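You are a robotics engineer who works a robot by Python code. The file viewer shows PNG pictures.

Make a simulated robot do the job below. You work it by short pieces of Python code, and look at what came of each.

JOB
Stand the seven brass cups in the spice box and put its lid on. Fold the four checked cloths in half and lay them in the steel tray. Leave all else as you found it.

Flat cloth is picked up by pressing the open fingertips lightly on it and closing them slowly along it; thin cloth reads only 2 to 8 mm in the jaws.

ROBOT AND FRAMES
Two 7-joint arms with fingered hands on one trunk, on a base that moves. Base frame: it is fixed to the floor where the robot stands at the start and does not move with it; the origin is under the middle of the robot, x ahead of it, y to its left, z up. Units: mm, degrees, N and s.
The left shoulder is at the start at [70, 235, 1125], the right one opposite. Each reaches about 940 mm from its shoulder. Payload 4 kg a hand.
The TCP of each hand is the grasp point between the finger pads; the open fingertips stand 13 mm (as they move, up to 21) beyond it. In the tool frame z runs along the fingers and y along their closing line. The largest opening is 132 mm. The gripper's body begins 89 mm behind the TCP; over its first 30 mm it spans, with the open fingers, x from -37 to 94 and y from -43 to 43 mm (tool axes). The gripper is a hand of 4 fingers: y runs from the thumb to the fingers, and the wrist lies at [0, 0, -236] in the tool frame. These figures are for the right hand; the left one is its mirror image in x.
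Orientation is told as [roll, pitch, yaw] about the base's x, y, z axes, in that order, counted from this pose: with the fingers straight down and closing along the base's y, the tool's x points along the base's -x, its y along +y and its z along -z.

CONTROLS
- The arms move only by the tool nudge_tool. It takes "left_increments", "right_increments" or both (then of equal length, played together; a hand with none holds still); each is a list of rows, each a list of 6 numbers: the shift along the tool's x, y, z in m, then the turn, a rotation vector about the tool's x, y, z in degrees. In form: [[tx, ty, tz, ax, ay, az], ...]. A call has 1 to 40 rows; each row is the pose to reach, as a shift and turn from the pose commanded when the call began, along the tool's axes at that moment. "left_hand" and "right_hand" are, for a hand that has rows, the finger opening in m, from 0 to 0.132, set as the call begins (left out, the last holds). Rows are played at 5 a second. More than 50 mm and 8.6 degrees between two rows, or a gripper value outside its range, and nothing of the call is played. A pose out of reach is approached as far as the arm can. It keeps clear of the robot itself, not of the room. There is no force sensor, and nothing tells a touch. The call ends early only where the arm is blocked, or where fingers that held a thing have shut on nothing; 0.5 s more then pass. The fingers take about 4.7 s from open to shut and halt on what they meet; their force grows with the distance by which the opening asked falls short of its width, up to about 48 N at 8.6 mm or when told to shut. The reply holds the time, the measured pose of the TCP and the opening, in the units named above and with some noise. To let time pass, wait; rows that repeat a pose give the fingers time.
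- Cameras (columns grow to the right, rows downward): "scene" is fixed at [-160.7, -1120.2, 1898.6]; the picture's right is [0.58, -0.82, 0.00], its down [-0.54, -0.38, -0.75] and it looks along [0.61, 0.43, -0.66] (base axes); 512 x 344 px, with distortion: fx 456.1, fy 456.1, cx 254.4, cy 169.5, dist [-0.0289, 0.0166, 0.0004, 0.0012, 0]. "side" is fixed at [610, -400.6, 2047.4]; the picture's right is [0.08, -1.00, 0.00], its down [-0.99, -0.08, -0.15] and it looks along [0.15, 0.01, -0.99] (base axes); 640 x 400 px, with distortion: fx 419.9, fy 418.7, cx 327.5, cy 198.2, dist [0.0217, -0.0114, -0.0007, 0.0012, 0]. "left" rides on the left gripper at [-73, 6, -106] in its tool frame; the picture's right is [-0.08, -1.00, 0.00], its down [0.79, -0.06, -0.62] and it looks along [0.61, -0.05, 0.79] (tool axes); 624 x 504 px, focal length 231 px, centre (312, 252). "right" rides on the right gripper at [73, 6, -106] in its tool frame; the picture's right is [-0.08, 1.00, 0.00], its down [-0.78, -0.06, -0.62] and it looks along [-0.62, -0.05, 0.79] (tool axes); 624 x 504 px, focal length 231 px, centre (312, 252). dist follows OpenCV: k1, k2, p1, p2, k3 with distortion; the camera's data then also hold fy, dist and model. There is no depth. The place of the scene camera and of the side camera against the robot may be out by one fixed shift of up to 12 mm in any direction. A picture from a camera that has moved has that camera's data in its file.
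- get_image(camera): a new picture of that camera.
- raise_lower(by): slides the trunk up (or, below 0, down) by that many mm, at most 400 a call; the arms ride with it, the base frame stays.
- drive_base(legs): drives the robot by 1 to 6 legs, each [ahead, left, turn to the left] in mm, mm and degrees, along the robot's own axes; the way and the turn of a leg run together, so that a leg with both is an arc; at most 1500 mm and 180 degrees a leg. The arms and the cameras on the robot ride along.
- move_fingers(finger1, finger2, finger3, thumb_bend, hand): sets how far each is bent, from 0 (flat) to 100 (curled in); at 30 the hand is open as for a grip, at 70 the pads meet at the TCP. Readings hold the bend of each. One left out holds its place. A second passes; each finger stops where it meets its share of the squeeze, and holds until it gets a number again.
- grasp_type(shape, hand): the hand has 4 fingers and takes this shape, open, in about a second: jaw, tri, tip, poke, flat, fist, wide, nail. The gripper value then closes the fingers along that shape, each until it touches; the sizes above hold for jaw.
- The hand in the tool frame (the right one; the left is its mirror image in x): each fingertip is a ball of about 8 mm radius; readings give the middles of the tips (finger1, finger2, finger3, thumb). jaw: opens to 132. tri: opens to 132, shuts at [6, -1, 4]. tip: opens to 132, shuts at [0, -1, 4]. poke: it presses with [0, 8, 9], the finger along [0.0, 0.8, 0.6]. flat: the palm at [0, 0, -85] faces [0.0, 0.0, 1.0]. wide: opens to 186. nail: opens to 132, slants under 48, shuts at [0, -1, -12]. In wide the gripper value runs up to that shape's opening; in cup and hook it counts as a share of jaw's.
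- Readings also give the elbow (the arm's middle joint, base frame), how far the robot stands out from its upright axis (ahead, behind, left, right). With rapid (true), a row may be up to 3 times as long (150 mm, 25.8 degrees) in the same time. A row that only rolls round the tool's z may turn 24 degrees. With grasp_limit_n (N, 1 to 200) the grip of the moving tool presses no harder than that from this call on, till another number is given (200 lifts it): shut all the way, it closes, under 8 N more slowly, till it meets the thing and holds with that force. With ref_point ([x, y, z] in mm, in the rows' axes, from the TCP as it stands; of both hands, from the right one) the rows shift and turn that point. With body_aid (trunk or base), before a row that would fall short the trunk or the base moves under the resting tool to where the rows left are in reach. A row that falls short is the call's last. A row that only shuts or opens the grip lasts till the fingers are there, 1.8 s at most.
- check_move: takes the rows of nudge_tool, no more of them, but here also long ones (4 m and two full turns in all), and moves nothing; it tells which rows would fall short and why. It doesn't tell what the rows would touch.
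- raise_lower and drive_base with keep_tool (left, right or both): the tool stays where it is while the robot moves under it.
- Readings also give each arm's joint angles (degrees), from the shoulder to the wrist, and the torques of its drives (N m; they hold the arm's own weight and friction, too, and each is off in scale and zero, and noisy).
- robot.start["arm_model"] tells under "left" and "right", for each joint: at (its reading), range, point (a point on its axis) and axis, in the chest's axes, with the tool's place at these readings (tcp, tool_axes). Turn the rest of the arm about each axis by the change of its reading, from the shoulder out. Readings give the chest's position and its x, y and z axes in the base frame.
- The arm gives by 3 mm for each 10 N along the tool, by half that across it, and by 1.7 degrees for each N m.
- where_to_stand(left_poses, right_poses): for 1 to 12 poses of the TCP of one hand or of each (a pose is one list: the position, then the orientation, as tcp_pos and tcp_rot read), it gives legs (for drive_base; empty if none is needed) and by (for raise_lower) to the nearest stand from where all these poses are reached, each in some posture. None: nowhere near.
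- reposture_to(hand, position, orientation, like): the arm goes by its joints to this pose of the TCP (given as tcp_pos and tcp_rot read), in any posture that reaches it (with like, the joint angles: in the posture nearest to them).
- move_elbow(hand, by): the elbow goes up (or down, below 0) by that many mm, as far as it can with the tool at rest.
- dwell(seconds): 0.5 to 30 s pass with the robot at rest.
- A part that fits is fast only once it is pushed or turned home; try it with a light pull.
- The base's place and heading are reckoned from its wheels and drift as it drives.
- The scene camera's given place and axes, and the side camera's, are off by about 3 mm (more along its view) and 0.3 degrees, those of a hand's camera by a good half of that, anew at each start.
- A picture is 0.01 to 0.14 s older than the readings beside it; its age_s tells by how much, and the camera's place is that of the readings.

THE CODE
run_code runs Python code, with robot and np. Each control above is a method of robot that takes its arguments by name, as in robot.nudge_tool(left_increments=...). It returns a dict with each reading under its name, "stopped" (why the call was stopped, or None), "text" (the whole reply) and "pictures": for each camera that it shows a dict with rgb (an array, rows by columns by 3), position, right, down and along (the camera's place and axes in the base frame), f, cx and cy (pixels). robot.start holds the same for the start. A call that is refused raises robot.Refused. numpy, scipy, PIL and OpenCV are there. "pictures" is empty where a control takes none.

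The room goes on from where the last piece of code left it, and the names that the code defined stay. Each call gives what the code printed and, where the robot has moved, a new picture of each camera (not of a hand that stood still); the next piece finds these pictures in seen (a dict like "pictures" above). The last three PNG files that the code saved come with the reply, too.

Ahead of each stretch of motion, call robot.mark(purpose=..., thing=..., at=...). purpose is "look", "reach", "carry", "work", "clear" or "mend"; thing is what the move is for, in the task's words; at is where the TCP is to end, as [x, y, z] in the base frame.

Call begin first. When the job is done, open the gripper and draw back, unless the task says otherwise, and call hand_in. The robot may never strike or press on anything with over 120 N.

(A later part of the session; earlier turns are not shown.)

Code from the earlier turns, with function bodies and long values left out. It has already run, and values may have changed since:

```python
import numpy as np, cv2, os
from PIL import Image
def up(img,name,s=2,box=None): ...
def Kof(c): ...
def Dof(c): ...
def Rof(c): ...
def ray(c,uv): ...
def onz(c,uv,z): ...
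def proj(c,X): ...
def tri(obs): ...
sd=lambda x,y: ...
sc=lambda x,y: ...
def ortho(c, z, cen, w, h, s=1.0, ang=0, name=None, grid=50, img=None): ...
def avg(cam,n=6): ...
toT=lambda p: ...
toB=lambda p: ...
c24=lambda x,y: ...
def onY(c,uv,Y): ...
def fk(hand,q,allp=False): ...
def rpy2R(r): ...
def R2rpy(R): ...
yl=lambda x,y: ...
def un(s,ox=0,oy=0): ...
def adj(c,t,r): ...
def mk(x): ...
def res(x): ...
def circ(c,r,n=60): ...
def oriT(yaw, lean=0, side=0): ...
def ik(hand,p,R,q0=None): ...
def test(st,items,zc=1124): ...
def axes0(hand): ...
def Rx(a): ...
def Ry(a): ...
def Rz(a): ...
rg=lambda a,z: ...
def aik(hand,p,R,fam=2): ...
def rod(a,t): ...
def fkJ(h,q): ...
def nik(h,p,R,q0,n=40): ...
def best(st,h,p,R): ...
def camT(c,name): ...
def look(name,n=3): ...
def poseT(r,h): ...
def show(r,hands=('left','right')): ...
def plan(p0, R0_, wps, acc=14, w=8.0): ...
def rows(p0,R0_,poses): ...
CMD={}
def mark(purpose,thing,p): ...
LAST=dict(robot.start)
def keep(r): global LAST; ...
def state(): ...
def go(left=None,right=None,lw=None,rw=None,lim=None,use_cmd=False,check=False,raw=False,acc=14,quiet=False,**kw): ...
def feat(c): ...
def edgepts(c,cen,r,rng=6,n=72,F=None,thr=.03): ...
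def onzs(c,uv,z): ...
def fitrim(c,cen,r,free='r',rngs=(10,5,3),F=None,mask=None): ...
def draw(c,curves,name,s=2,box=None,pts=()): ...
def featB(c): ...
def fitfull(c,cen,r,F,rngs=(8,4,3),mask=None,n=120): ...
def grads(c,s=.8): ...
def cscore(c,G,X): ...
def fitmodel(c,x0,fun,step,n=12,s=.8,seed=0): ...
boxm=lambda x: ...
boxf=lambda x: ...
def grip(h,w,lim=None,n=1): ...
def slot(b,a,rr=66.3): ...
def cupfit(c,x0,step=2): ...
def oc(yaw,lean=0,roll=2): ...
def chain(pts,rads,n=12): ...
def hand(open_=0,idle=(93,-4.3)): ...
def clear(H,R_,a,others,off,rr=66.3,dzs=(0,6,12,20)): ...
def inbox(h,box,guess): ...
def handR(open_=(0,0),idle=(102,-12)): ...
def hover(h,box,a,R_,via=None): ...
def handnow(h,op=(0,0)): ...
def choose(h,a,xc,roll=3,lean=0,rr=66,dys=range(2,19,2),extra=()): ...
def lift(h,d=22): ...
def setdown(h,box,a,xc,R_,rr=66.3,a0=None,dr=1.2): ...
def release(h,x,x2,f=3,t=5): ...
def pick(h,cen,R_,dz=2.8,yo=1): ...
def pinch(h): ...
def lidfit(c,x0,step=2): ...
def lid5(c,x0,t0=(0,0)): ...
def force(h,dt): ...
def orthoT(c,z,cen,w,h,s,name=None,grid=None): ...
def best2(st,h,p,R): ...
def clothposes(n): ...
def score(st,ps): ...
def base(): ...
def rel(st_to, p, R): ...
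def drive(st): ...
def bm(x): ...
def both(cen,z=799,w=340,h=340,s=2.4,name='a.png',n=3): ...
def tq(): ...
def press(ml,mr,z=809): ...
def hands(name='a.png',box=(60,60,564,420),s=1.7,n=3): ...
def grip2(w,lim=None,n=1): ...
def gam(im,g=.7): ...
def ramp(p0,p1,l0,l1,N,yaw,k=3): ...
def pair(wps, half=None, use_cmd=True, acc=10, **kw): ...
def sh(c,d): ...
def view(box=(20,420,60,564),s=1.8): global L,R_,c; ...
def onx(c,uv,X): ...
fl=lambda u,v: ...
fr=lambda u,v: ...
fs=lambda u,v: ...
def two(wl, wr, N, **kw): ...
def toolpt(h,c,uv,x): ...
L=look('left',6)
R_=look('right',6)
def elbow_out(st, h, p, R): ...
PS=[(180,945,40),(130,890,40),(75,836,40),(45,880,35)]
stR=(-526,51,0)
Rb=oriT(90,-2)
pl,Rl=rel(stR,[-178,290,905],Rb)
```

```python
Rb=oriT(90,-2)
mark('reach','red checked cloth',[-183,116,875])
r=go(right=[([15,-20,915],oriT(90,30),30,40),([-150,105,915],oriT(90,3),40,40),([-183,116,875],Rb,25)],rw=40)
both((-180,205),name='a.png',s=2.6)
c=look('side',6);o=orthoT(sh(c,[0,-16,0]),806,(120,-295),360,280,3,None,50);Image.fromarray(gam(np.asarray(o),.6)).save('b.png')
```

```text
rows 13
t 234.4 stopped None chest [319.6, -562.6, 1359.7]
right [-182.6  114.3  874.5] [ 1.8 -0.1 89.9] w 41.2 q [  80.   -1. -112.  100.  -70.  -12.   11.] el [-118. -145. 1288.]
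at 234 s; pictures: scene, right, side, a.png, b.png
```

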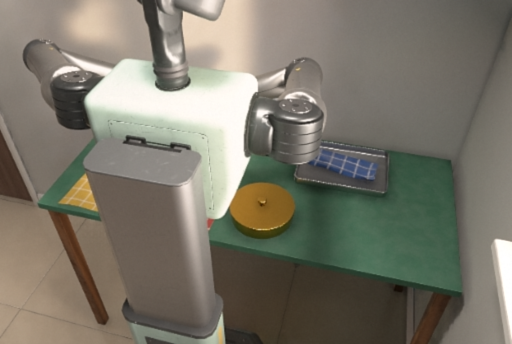

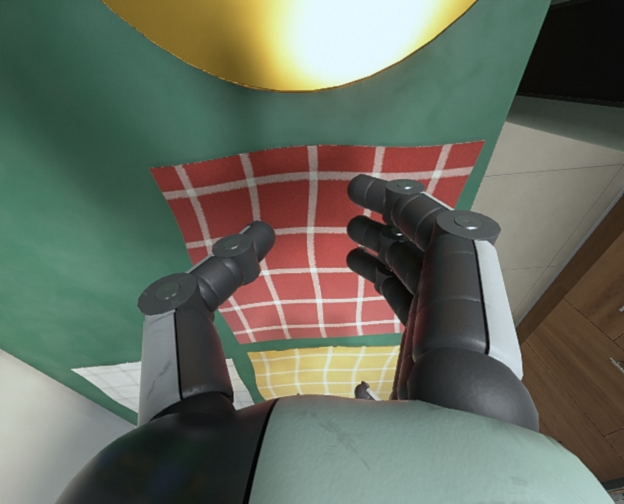

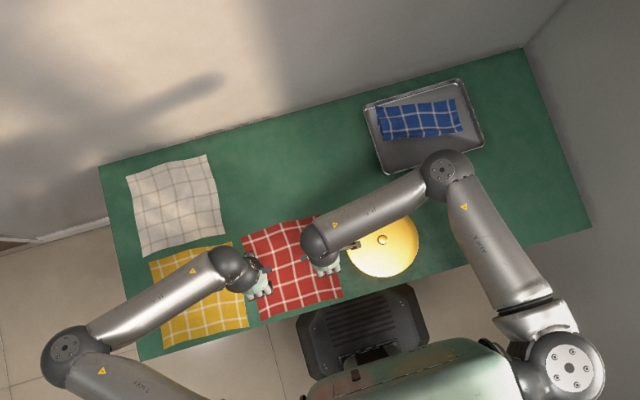

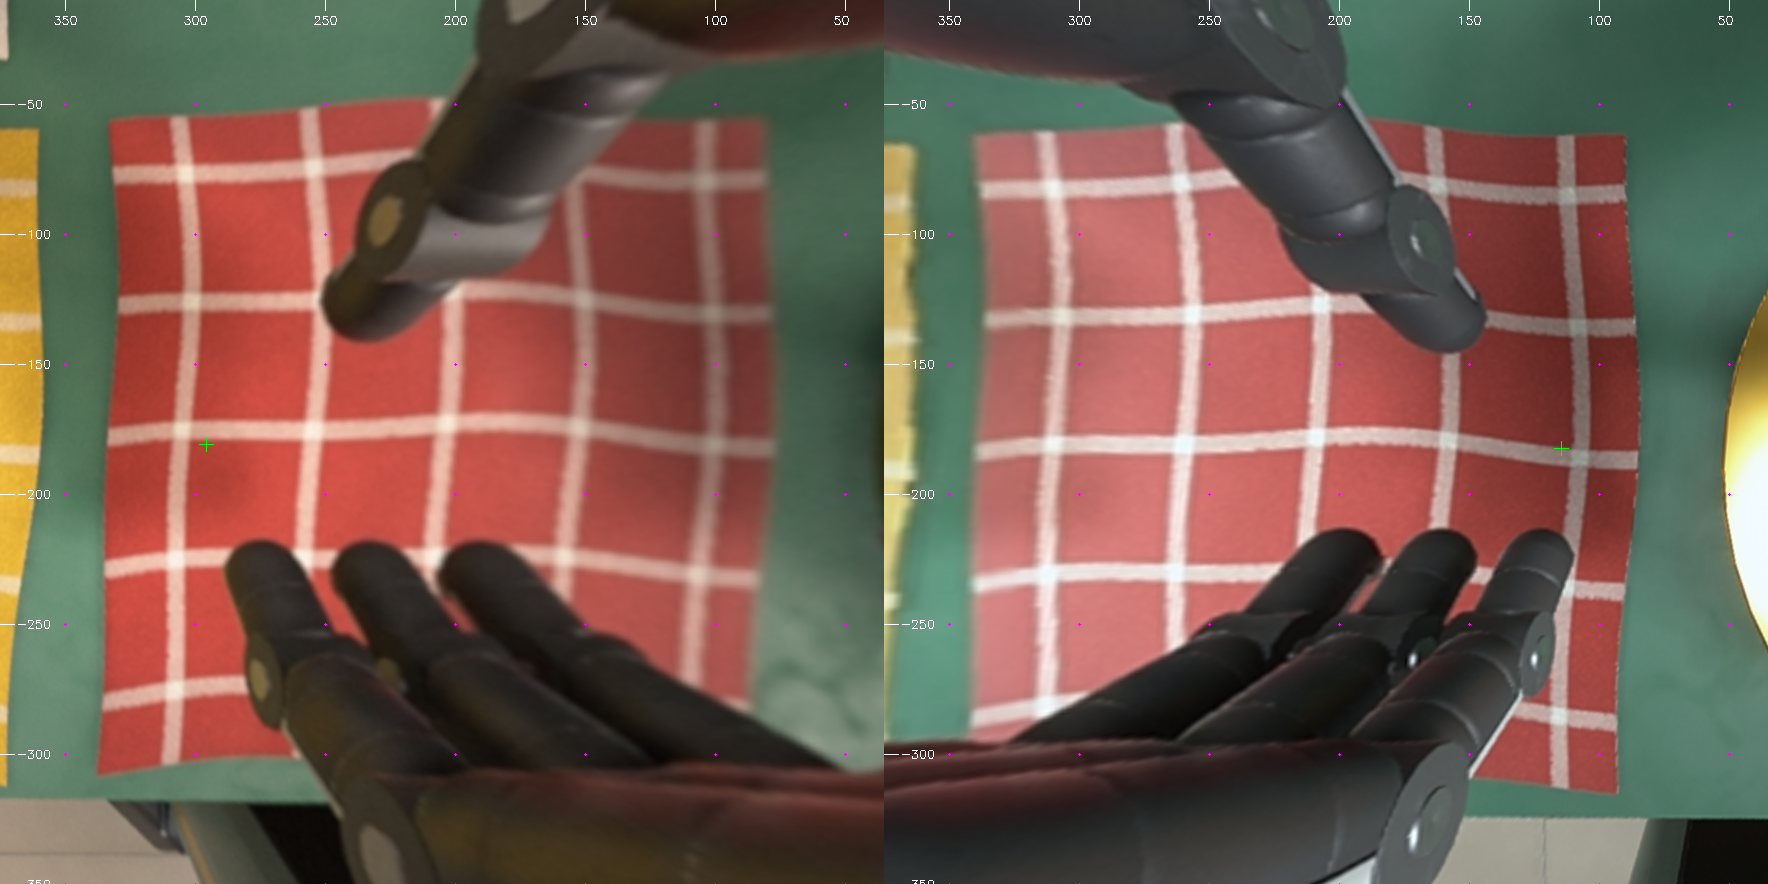

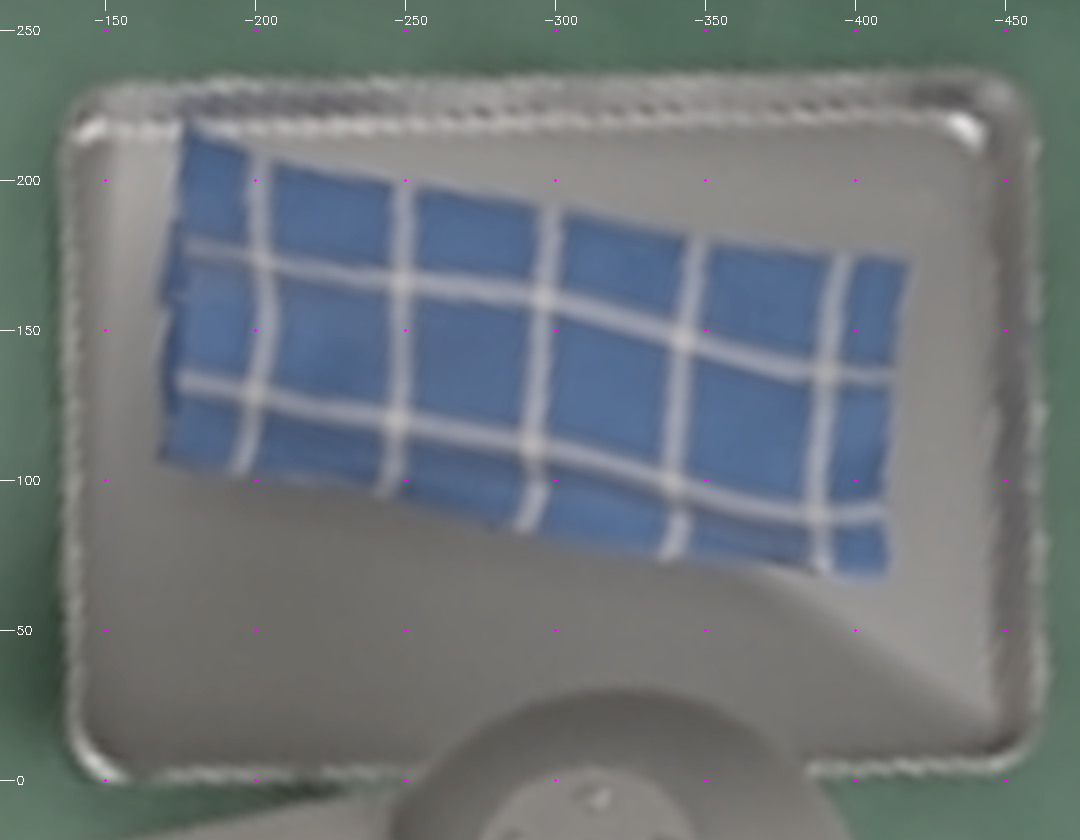

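```python
Rb=oriT(88,-2.5)
mark('reach','red checked cloth',[-190,121,809])
CMD['left']=state()['left']
r=go(left=[([-182.5,298,824],Rb,24,6),([-182.5,298,811],Rb,5)],right=[([-190.5,121,822],Rb,16,6),([-190.5,121,809],Rb,5)])
for h in('left','right'): print(h,LAST[h+'_bend'],LAST[h+'_fingertips'])
hands('a.png')
```

```text
rows 9
t 236.7 stopped None chest [318.0, -563.8, 1360.3]
left [-181.2  297.7  815.4] [ 1.6  0.1 88.3] w 39.9 q [  71.   50. -114.  115.  -59.  -25.  -32.] el [-235.  539. 1268.]
right [-190.5  120.4  813.1] [ 1.8  0.1 88. ] w 41.2 q [  73.   -4. -116.   92.  -65.  -16.    7.] el [-131. -130. 1247.]
left [58.0, 58.0, 58.0, 58.0] [[-22.9, 27.7, 4.2], [-0.5, 28.5, 6.5], [23.5, 28.1, 5.5], [-0.4, -28.1, 2.6]]
right [58.0, 58.0, 58.0, 57.0] [[24.0, 28.3, 5.1], [-0.7, 27.6, 5.0], [-22.9, 28.0, 4.7], [-0.1, -29.5, 3.3]]
at 237 s; pictures: scene, right, left, side, a.png
```

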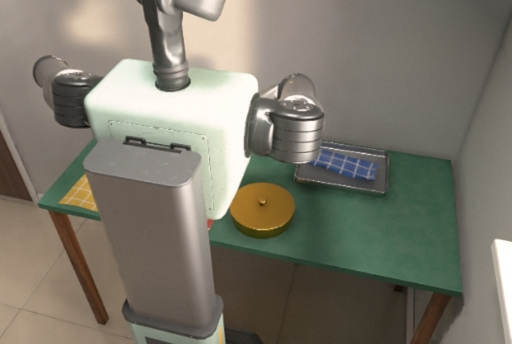

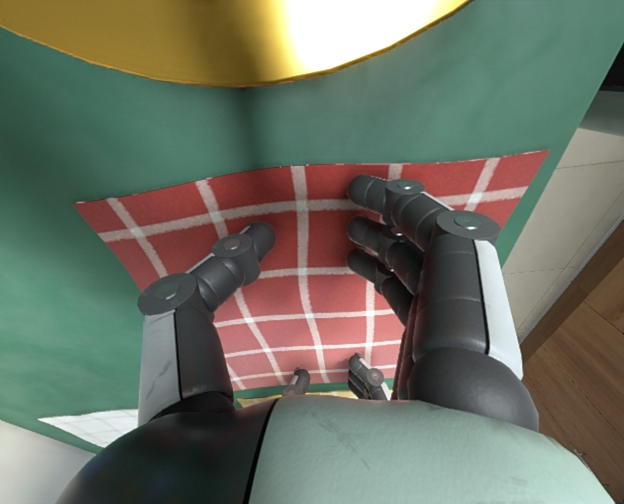

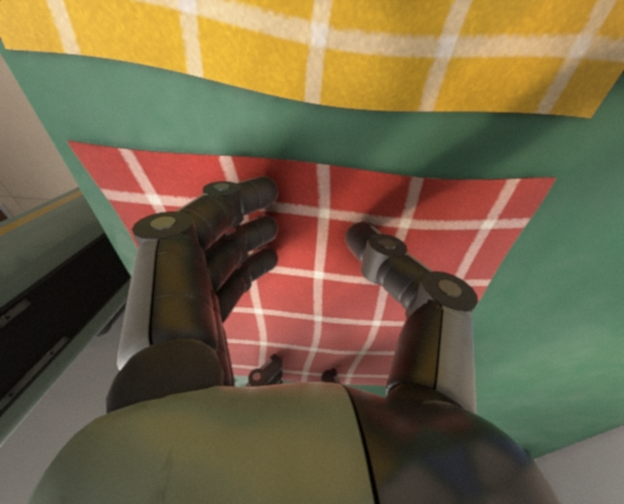

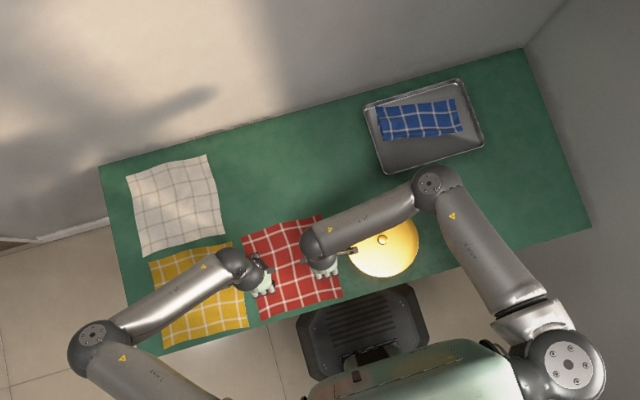

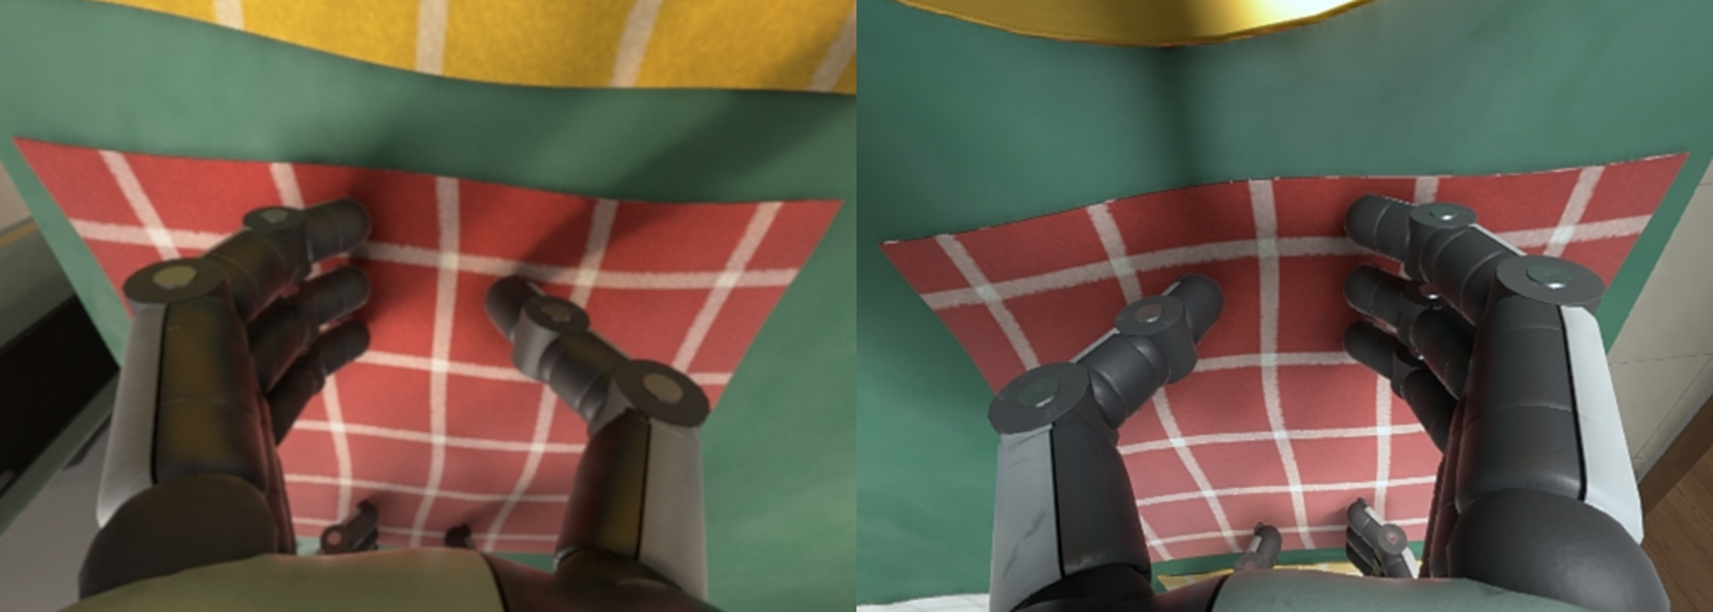

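```python
mark('work','fold the red checked cloth',[-190,121,810])
N=5
r=go(left=ramp(CMD['left'][0],[-182.5,298,811.7],-2.5,-3.5,N,88),right=ramp(CMD['right'][0],[-190.5,121,809.5],-2.5,-3.5,N,88),raw=True,use_cmd=True,lw=20,rw=20,lim=20)
for h in('left','right'): print(h,LAST[h+'_bend'],LAST[h+'_fingertips'])
def zoom():
    global L,R_
    L=look('left',3);R_=look('right',3)
    up(np.hstack([gam(L['rgb'][150:390,220:410]),gam(R_['rgb'][150:390,220:410])]),'a.png',4.5)
zoom()
```

```text
rows 5
t 238.9 stopped stopped in row 1 (right hand): the held thing left the tool; the commanded pose is now the measured one chest [317.9, -563.4, 1360.0]
left [-184.4  297.2  815.3] [ 2.4  0.2 88.2] w 18.8 q [  71.   50. -114.  115.  -60.  -25.  -32.] el [-233.  537. 1268.]
right [-191.7  120.7  813.7] [ 2.6  0.1 88.2] w 19.8 q [  73.   -3. -116.   91.  -65.  -15.    7.] el [-131. -131. 1247.]
time_s: 238.9
left_tcp_pos: [553.0, -216.4, 815.3]
left_tcp_rot: [2.4, 0.2, 108.7]
left_gripper_width: 18.8
left_shape: jaw
left_bend: [64.0, 63.0, 64.0, 65.0]
left_fingertips: [[-23.5, 17.8, 4.2], [0.6, 19.3, 6.1], [23.2, 19.1, 4.9], [-0.4, -16.1, 2.9]]
left_joint angles: [71.0, 49.8, -114.0, 114.8, -59.7, -24.6, -31.6]
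left_joint torques: [11.41, 1.16, 5.15, 2.93, -0.05, -0.14, -0.01]
left_elbow
left [64.0, 63.0, 64.0, 65.0] [[-23.5, 17.8, 4.2], [0.6, 19.3, 6.1], [23.2, 19.1, 4.9], [-0.4, -16.1, 2.9]]
right [62.0, 63.0, 63.0, 64.0] [[23.1, 20.8, 6.1], [-0.3, 18.7, 6.3], [-23.3, 19.2, 6.4], [0.0, -18.0, 3.1]]
at 239 s; pictures: scene, right, left, side, a.png
```

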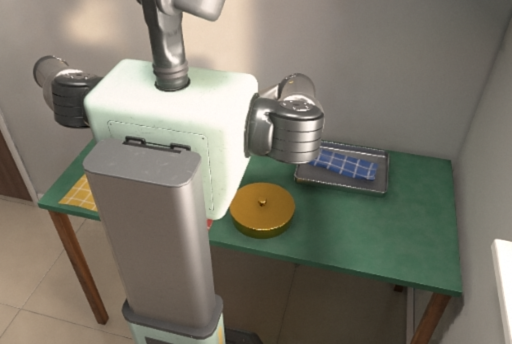

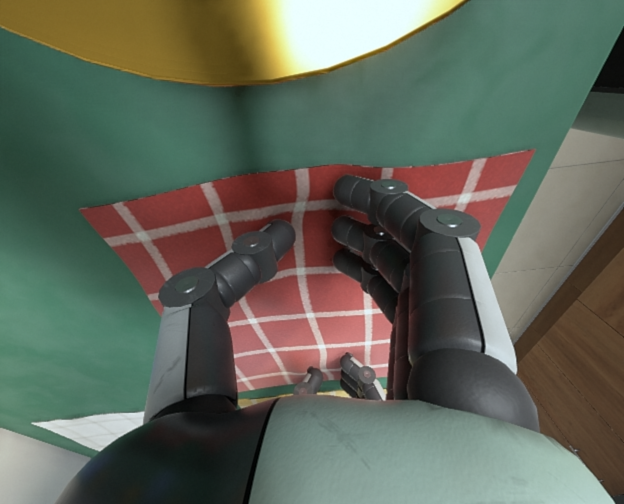

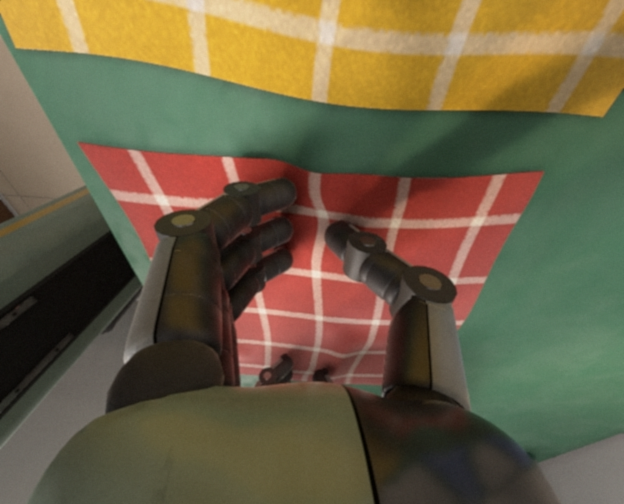

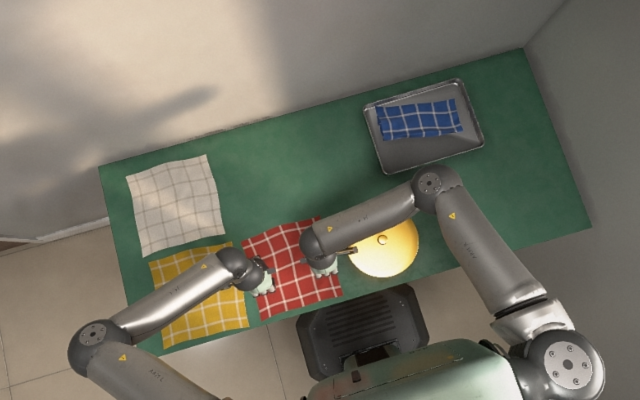

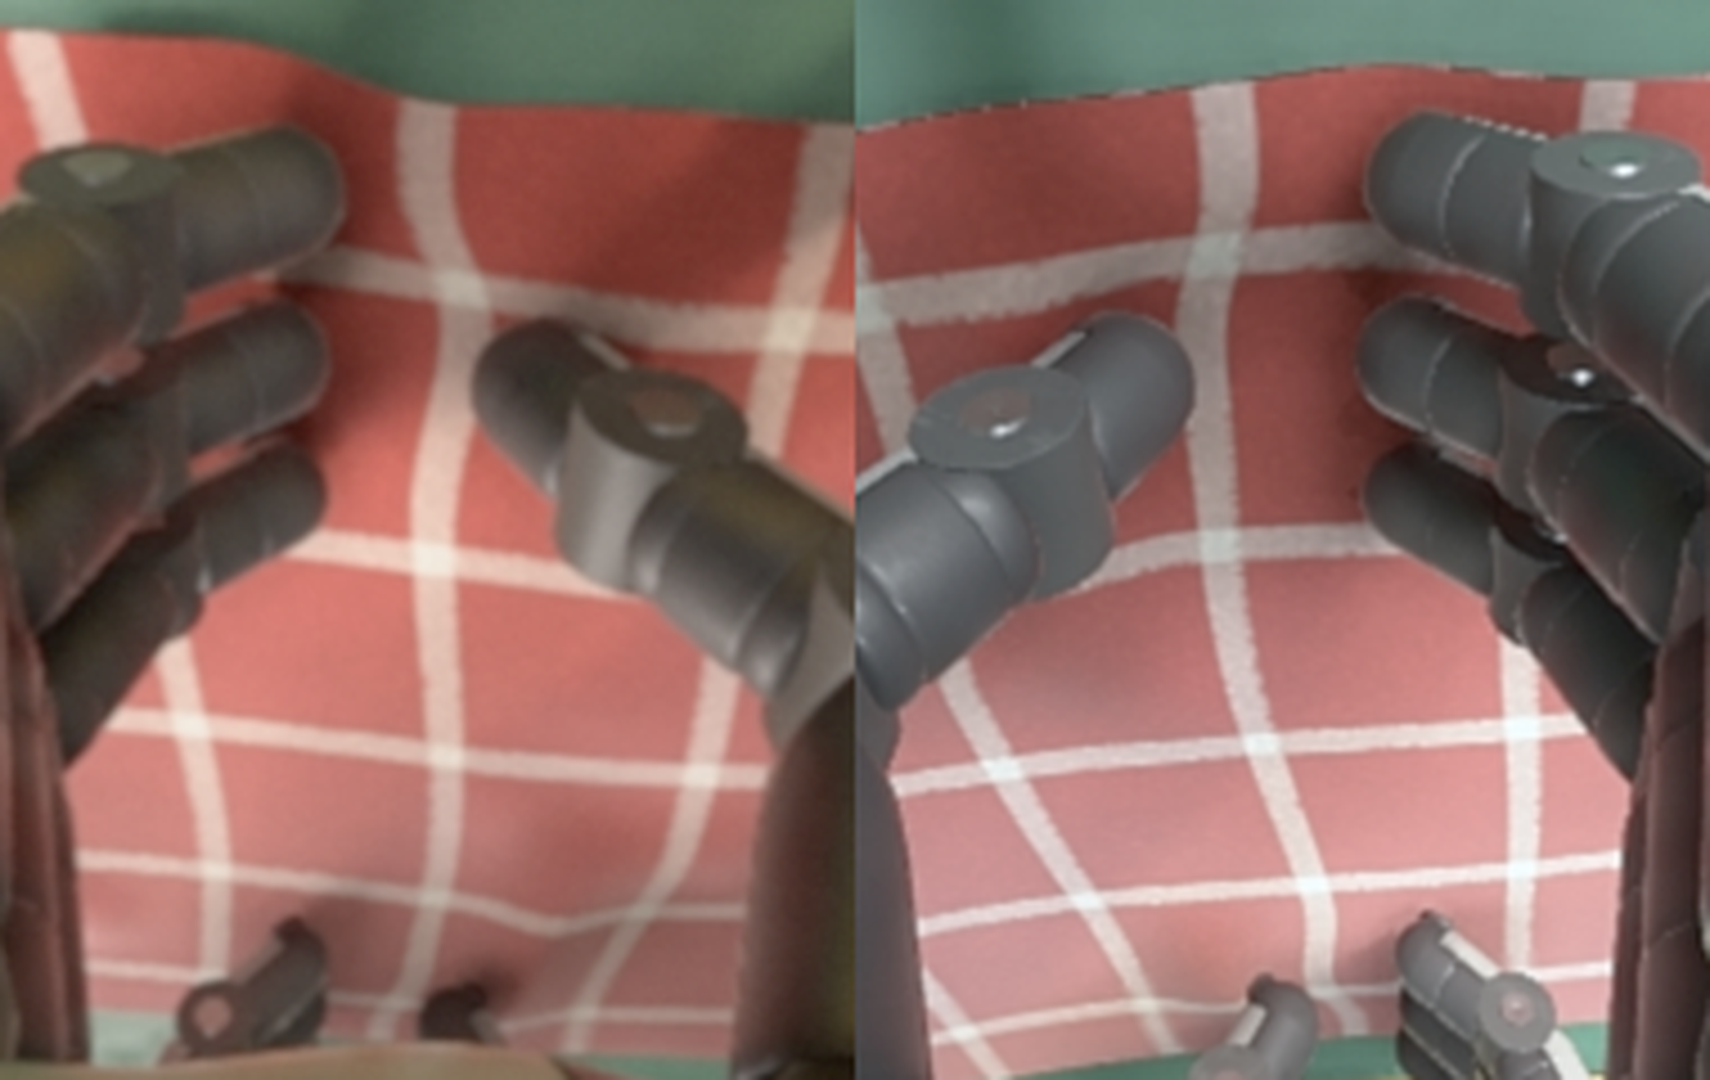

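```python
ims=[]
for hd,cen in(('left',(-182,285)),('right',(-190,133))):
    cc=look(hd,4);o=np.ascontiguousarray(orthoT(cc,799,cen,130,280,5,None,25));p,R=state()[hd]
    for t in LAST[hd+'_fingertips']:
        q=p+R@t;cv2.circle(o,(int(o.shape[1]/2-(q[1]-cen[1])*5),int(o.shape[0]/2-(q[0]-cen[0])*5)),5,(0,255,0),2)
    ims.append(o)
Image.fromarray(np.hstack(ims)).save('a.png');print(r['text'])
```

```text
time_s: 238.9
left_tcp_pos: [553.0, -216.4, 815.3]
left_tcp_rot: [2.4, 0.2, 108.7]
left_gripper_width: 18.8
left_shape: jaw
left_bend: [64.0, 63.0, 64.0, 65.0]
left_fingertips: [[-23.5, 17.8, 4.2], [0.6, 19.3, 6.1], [23.2, 19.1, 4.9], [-0.4, -16.1, 2.9]]
left_joint angles: [71.0, 49.8, -114.0, 114.8, -59.7, -24.6, -31.6]
left_joint torques: [11.41, 1.16, 5.15, 2.93, -0.05, -0.14, -0.01]
left_elbow: [423.1, -8.9, 1268.1]
right_tcp_pos: [608.1, -384.3, 813.7]
right_tcp_rot: [2.6, 0.1, 108.8]
right_gripper_width: 19.8
right_shape: jaw
right_bend: [62.0, 63.0, 63.0, 64.0]
right_fingertips: [[23.1, 20.8, 6.1], [-0.3, 18.7, 6.3], [-23.3, 19.2, 6.4], [0.0, -18.0, 3.1]]
right_joint angles: [73.1, -3.3, -116.2, 91.4, -65.0, -14.9, 6.9]
right_joint torques: [13.94, -1.18, 5.46, 0.6, 0.1, -0.4, -0.02]
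right_elbow: [752.9, -598.8, 1247.1]
left joints allow a turn about the tool's z of: [150.0, -210.0]
right joints allow a turn about the tool's z of: [170.0, -200.0]
trunk travel left (down, up): [-839.0, 101.0]
robot x, y, heading: [315.5, -566.7, 20.8]
stands out: [470.0, 290.0, 560.0, 300.0]
chest position: [317.9, -563.4, 1360.0]
chest axes: [[0.9341, 0.3571, -0.0019], [-0.3571, 0.9341, -0.0012], [0.0014, 0.0018, 1.0]]
stopped in row 1 (right hand): the held thing left the tool; the commanded pose is now the measured one
at 239 s; pictures: a.png
```

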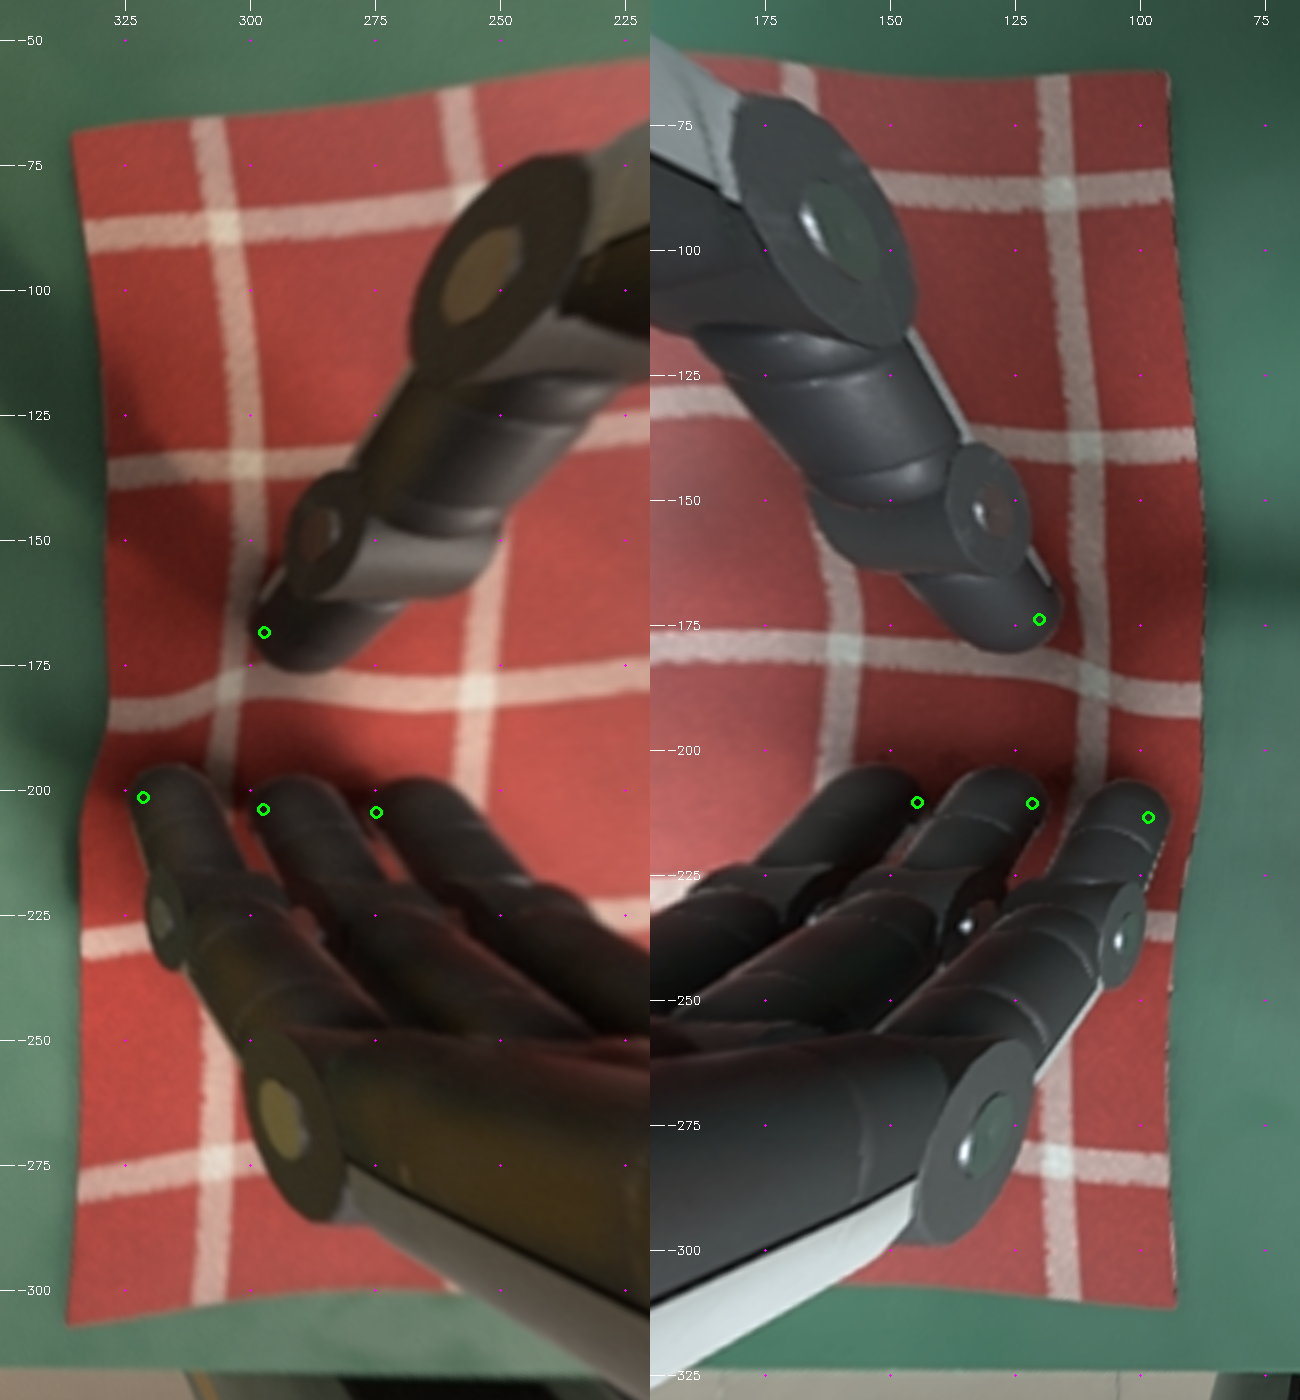

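```python
Rb=oriT(88,-2)
mark('mend','red checked cloth',[-198,121,808])
r=go(left=[([-187,298,820],Rb,2.5,1),([-192.5,298,819],Rb,1.6,1),([-192.5,298,809.5],Rb,5)],right=[([-194,121,818.5],Rb,2.5,1),([-198.5,121,817.5],Rb,1.3,1),([-198.5,121,807.7],Rb,5)],lw=52,rw=55,lim=200)
for h in('left','right'): print(h,LAST[h+'_bend'],LAST[h+'_fingertips'])
def marks():
    ims=[]
    for hd,dy in(('left',-12),('right',12)):
        p,R=state()[hd];cen=(p[0],p[1]+dy);cc=look(hd,3);o=np.ascontiguousarray(orthoT(cc,802 if hd=='left' else 800,cen,130,280,4,None,25))
        for t in LAST[hd+'_fingertips']:
            q=p+R@t;cv2.circle(o,(int(o.shape[1]/2-(q[1]-cen[1])*4),int(o.shape[0]/2-(q[0]-cen[0])*4)),5,(0,255,0),2)
        ims.append(o)
    Image.fromarray(np.hstack(ims)).save('b.png')
marks()
```

```text
rows 8
t 241.1 stopped None chest [317.2, -564.5, 1360.4]
left [-188.1  298.3  815. ] [ 0.9 -0.  88.2] w 51.8 q [  70.   51. -114.  116.  -59.  -27.  -32.] el [-238.  541. 1267.]
right [-195.8  122.1  812.6] [ 1.2  0.  88. ] w 55.8 q [  73.   -4. -116.   92.  -65.  -17.    8.] el [-133. -129. 1245.]
left [53.0, 57.0, 57.0, 53.0] [[-23.3, 36.6, 4.9], [0.4, 29.0, 4.5], [22.9, 30.6, 4.8], [0.6, -36.1, 2.6]]
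right [53.0, 54.0, 54.0, 52.0] [[23.1, 35.6, 5.7], [0.4, 34.5, 4.7], [-23.2, 35.0, 4.5], [-0.9, -38.3, 3.3]]
at 241 s; pictures: scene, right, left, side, b.png
```

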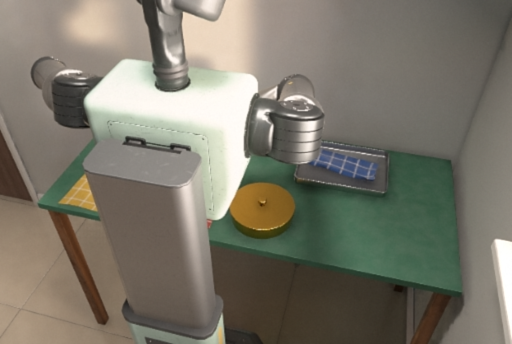

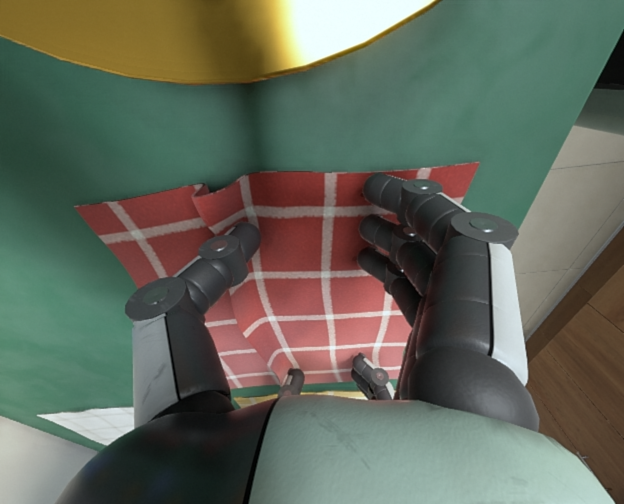

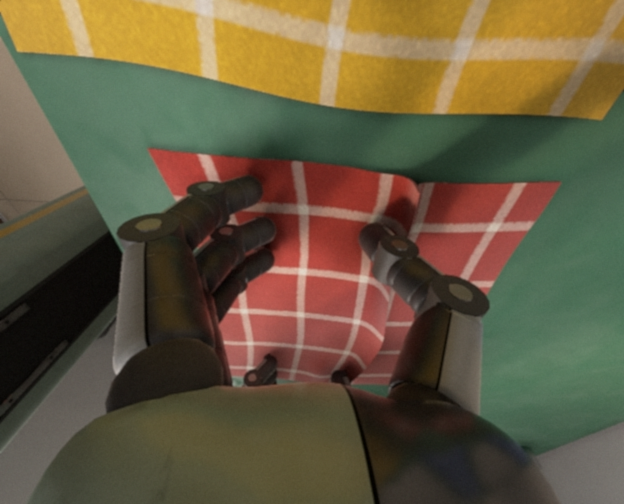

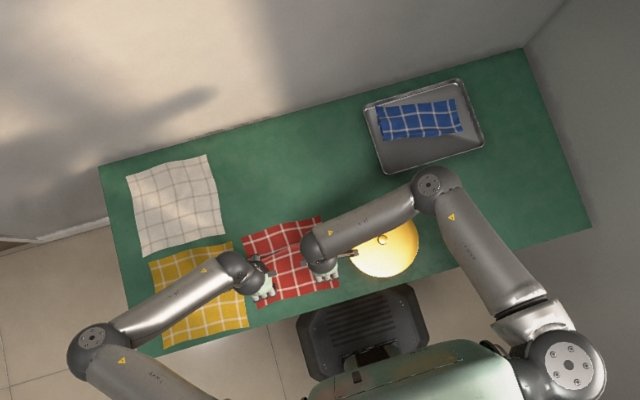

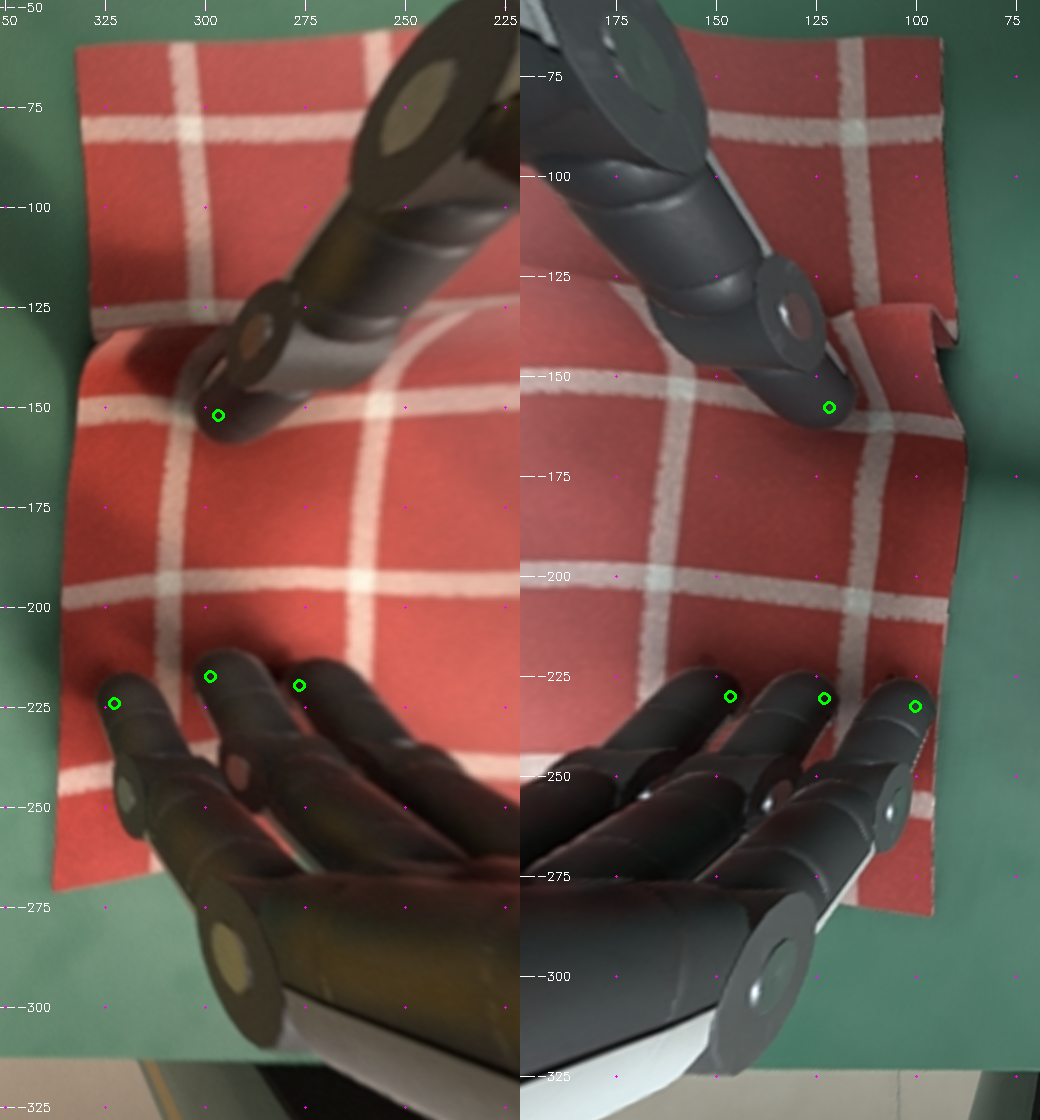

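```python
mark('mend','smooth the red checked cloth flat',[-196,121,826])
r=go(left=[([-214,298,811],Rb,6,2),([-214,298,826],Rb,7,5),([-191,298,828],Rb,12)],right=[([-220,121,809],Rb,6,2),([-220,121,824],Rb,7,5),([-197,121,826],Rb,12)],use_cmd=True)
for h in('left','right'): print(h,LAST[h+'_bend'],LAST[h+'_fingertips'])
marks();hands()
```

```text
rows 9
t 244.0 stopped None chest [319.8, -562.3, 1359.9]
left [-189.5  298.2  824.8] [ 2.   0.1 88.2] w 52.1 q [  71.   51. -113.  118.  -61.  -26.  -30.] el [-239.  543. 1271.]
right [-196.   121.4  823.9] [ 2.1  0.1 88. ] w 54.5 q [  74.   -3. -115.   94.  -67.  -16.    9.] el [-130. -133. 1250.]
left [54.0, 55.0, 55.0, 54.0] [[-23.3, 34.1, 5.5], [0.2, 32.8, 5.4], [22.7, 32.5, 4.7], [0.6, -36.1, 2.6]]
right [54.0, 54.0, 54.0, 53.0] [[23.2, 34.4, 4.7], [0.4, 34.5, 4.7], [-23.2, 35.0, 4.5], [-0.7, -35.9, 3.5]]
at 244 s; pictures: scene, right, left, side, b.png, a.png
```

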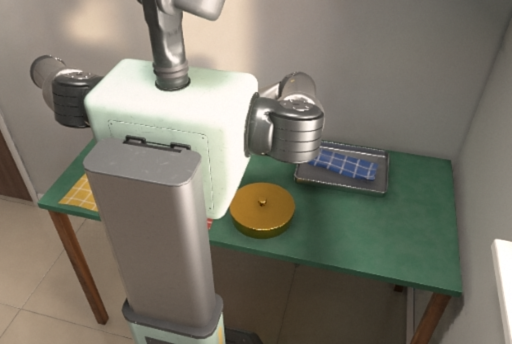

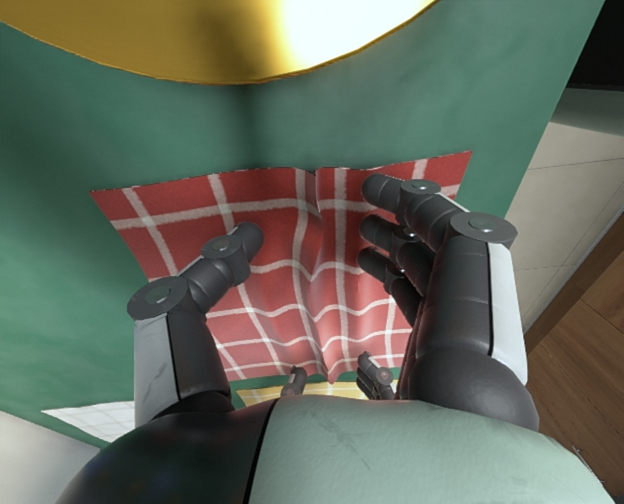

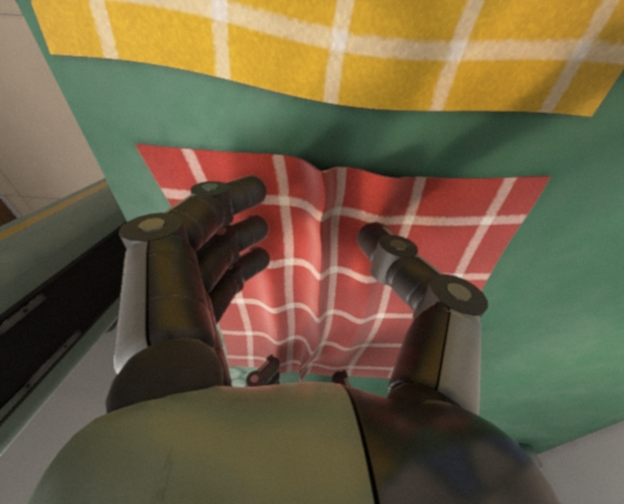

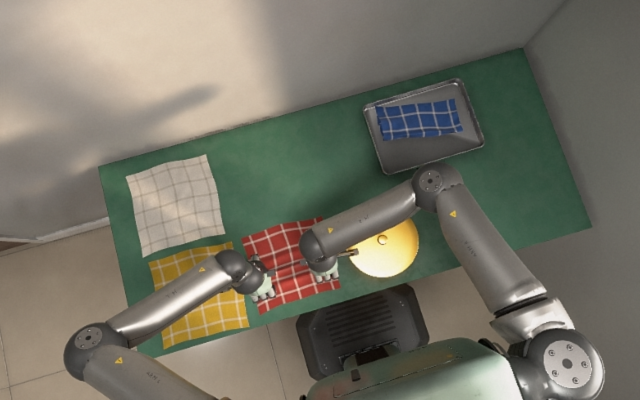

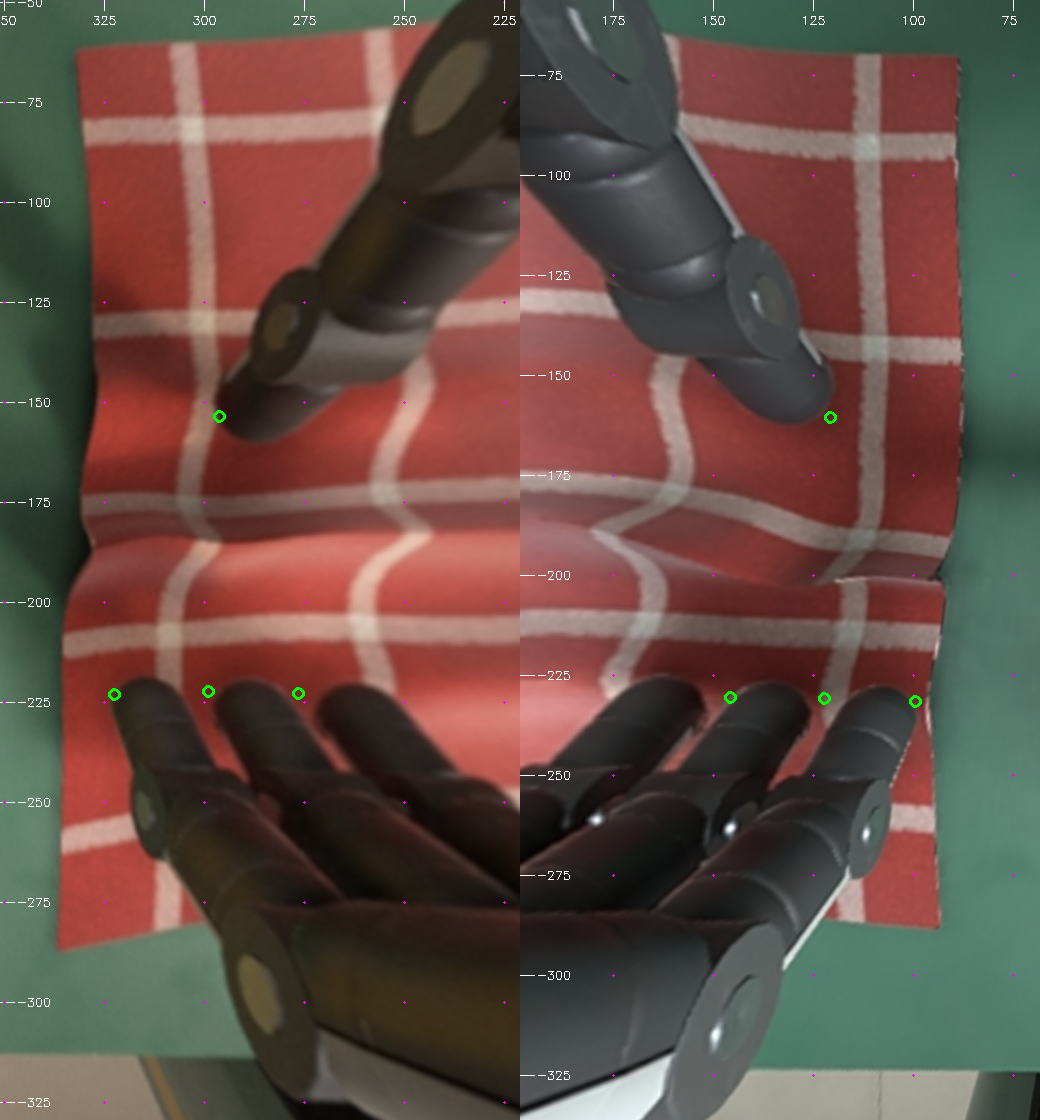

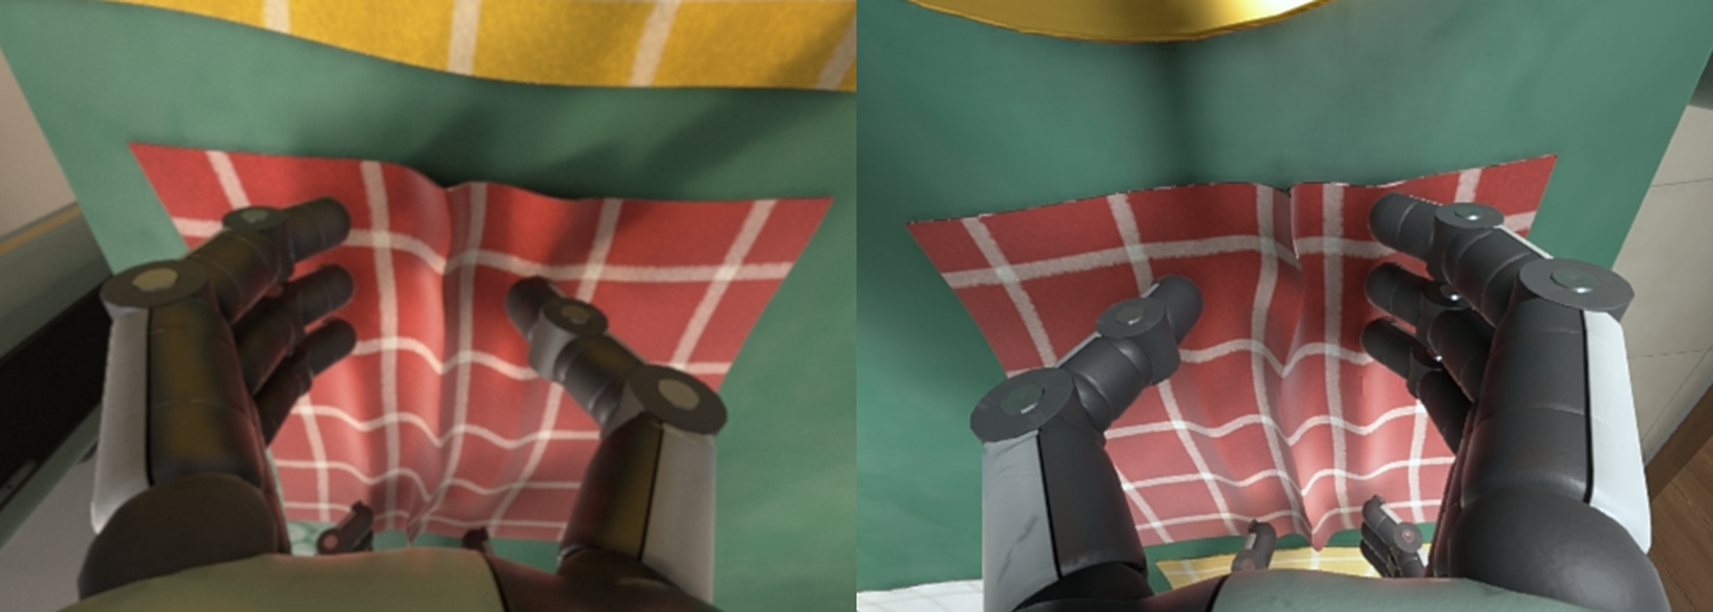

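```python
Rb=oriT(89,-1.2)
mark('reach','red checked cloth',[-188,123,807])
r=go(left=[([-178.5,298,825],Rb,3.5,1),([-178.5,298,809],Rb,6)],right=[([-188,124,824],Rb,2.5,1),([-188,124,806.8],Rb,6)],use_cmd=True,lw=42,rw=36)
for h in('left','right'): print(h,LAST[h+'_bend'],LAST[h+'_fingertips'])
marks();zoom()
```

```text
rows 8
t 246.0 stopped None chest [316.1, -565.0, 1360.3]
left [-176.8  298.8  815.4] [ 0.5 -0.1 89.2] w 42.6 q [  70.   50. -113.  114.  -59.  -26.  -32.] el [-238.  540. 1265.]
right [-187.5  124.1  812.3] [ 1.2  0.  89.1] w 36.6 q [  73.   -4. -116.   90.  -65.  -16.    6.] el [-132. -128. 1245.]
left [57.0, 58.0, 58.0, 57.0] [[-23.2, 30.0, 4.9], [-1.0, 28.5, 5.4], [22.9, 29.1, 4.8], [-0.2, -29.8, 3.1]]
right [60.0, 60.0, 59.0, 59.0] [[23.2, 24.6, 4.4], [-0.2, 25.3, 5.1], [-23.4, 25.3, 5.4], [-0.1, -25.8, 3.1]]
at 246 s; pictures: scene, right, left, side, b.png, a.png
```

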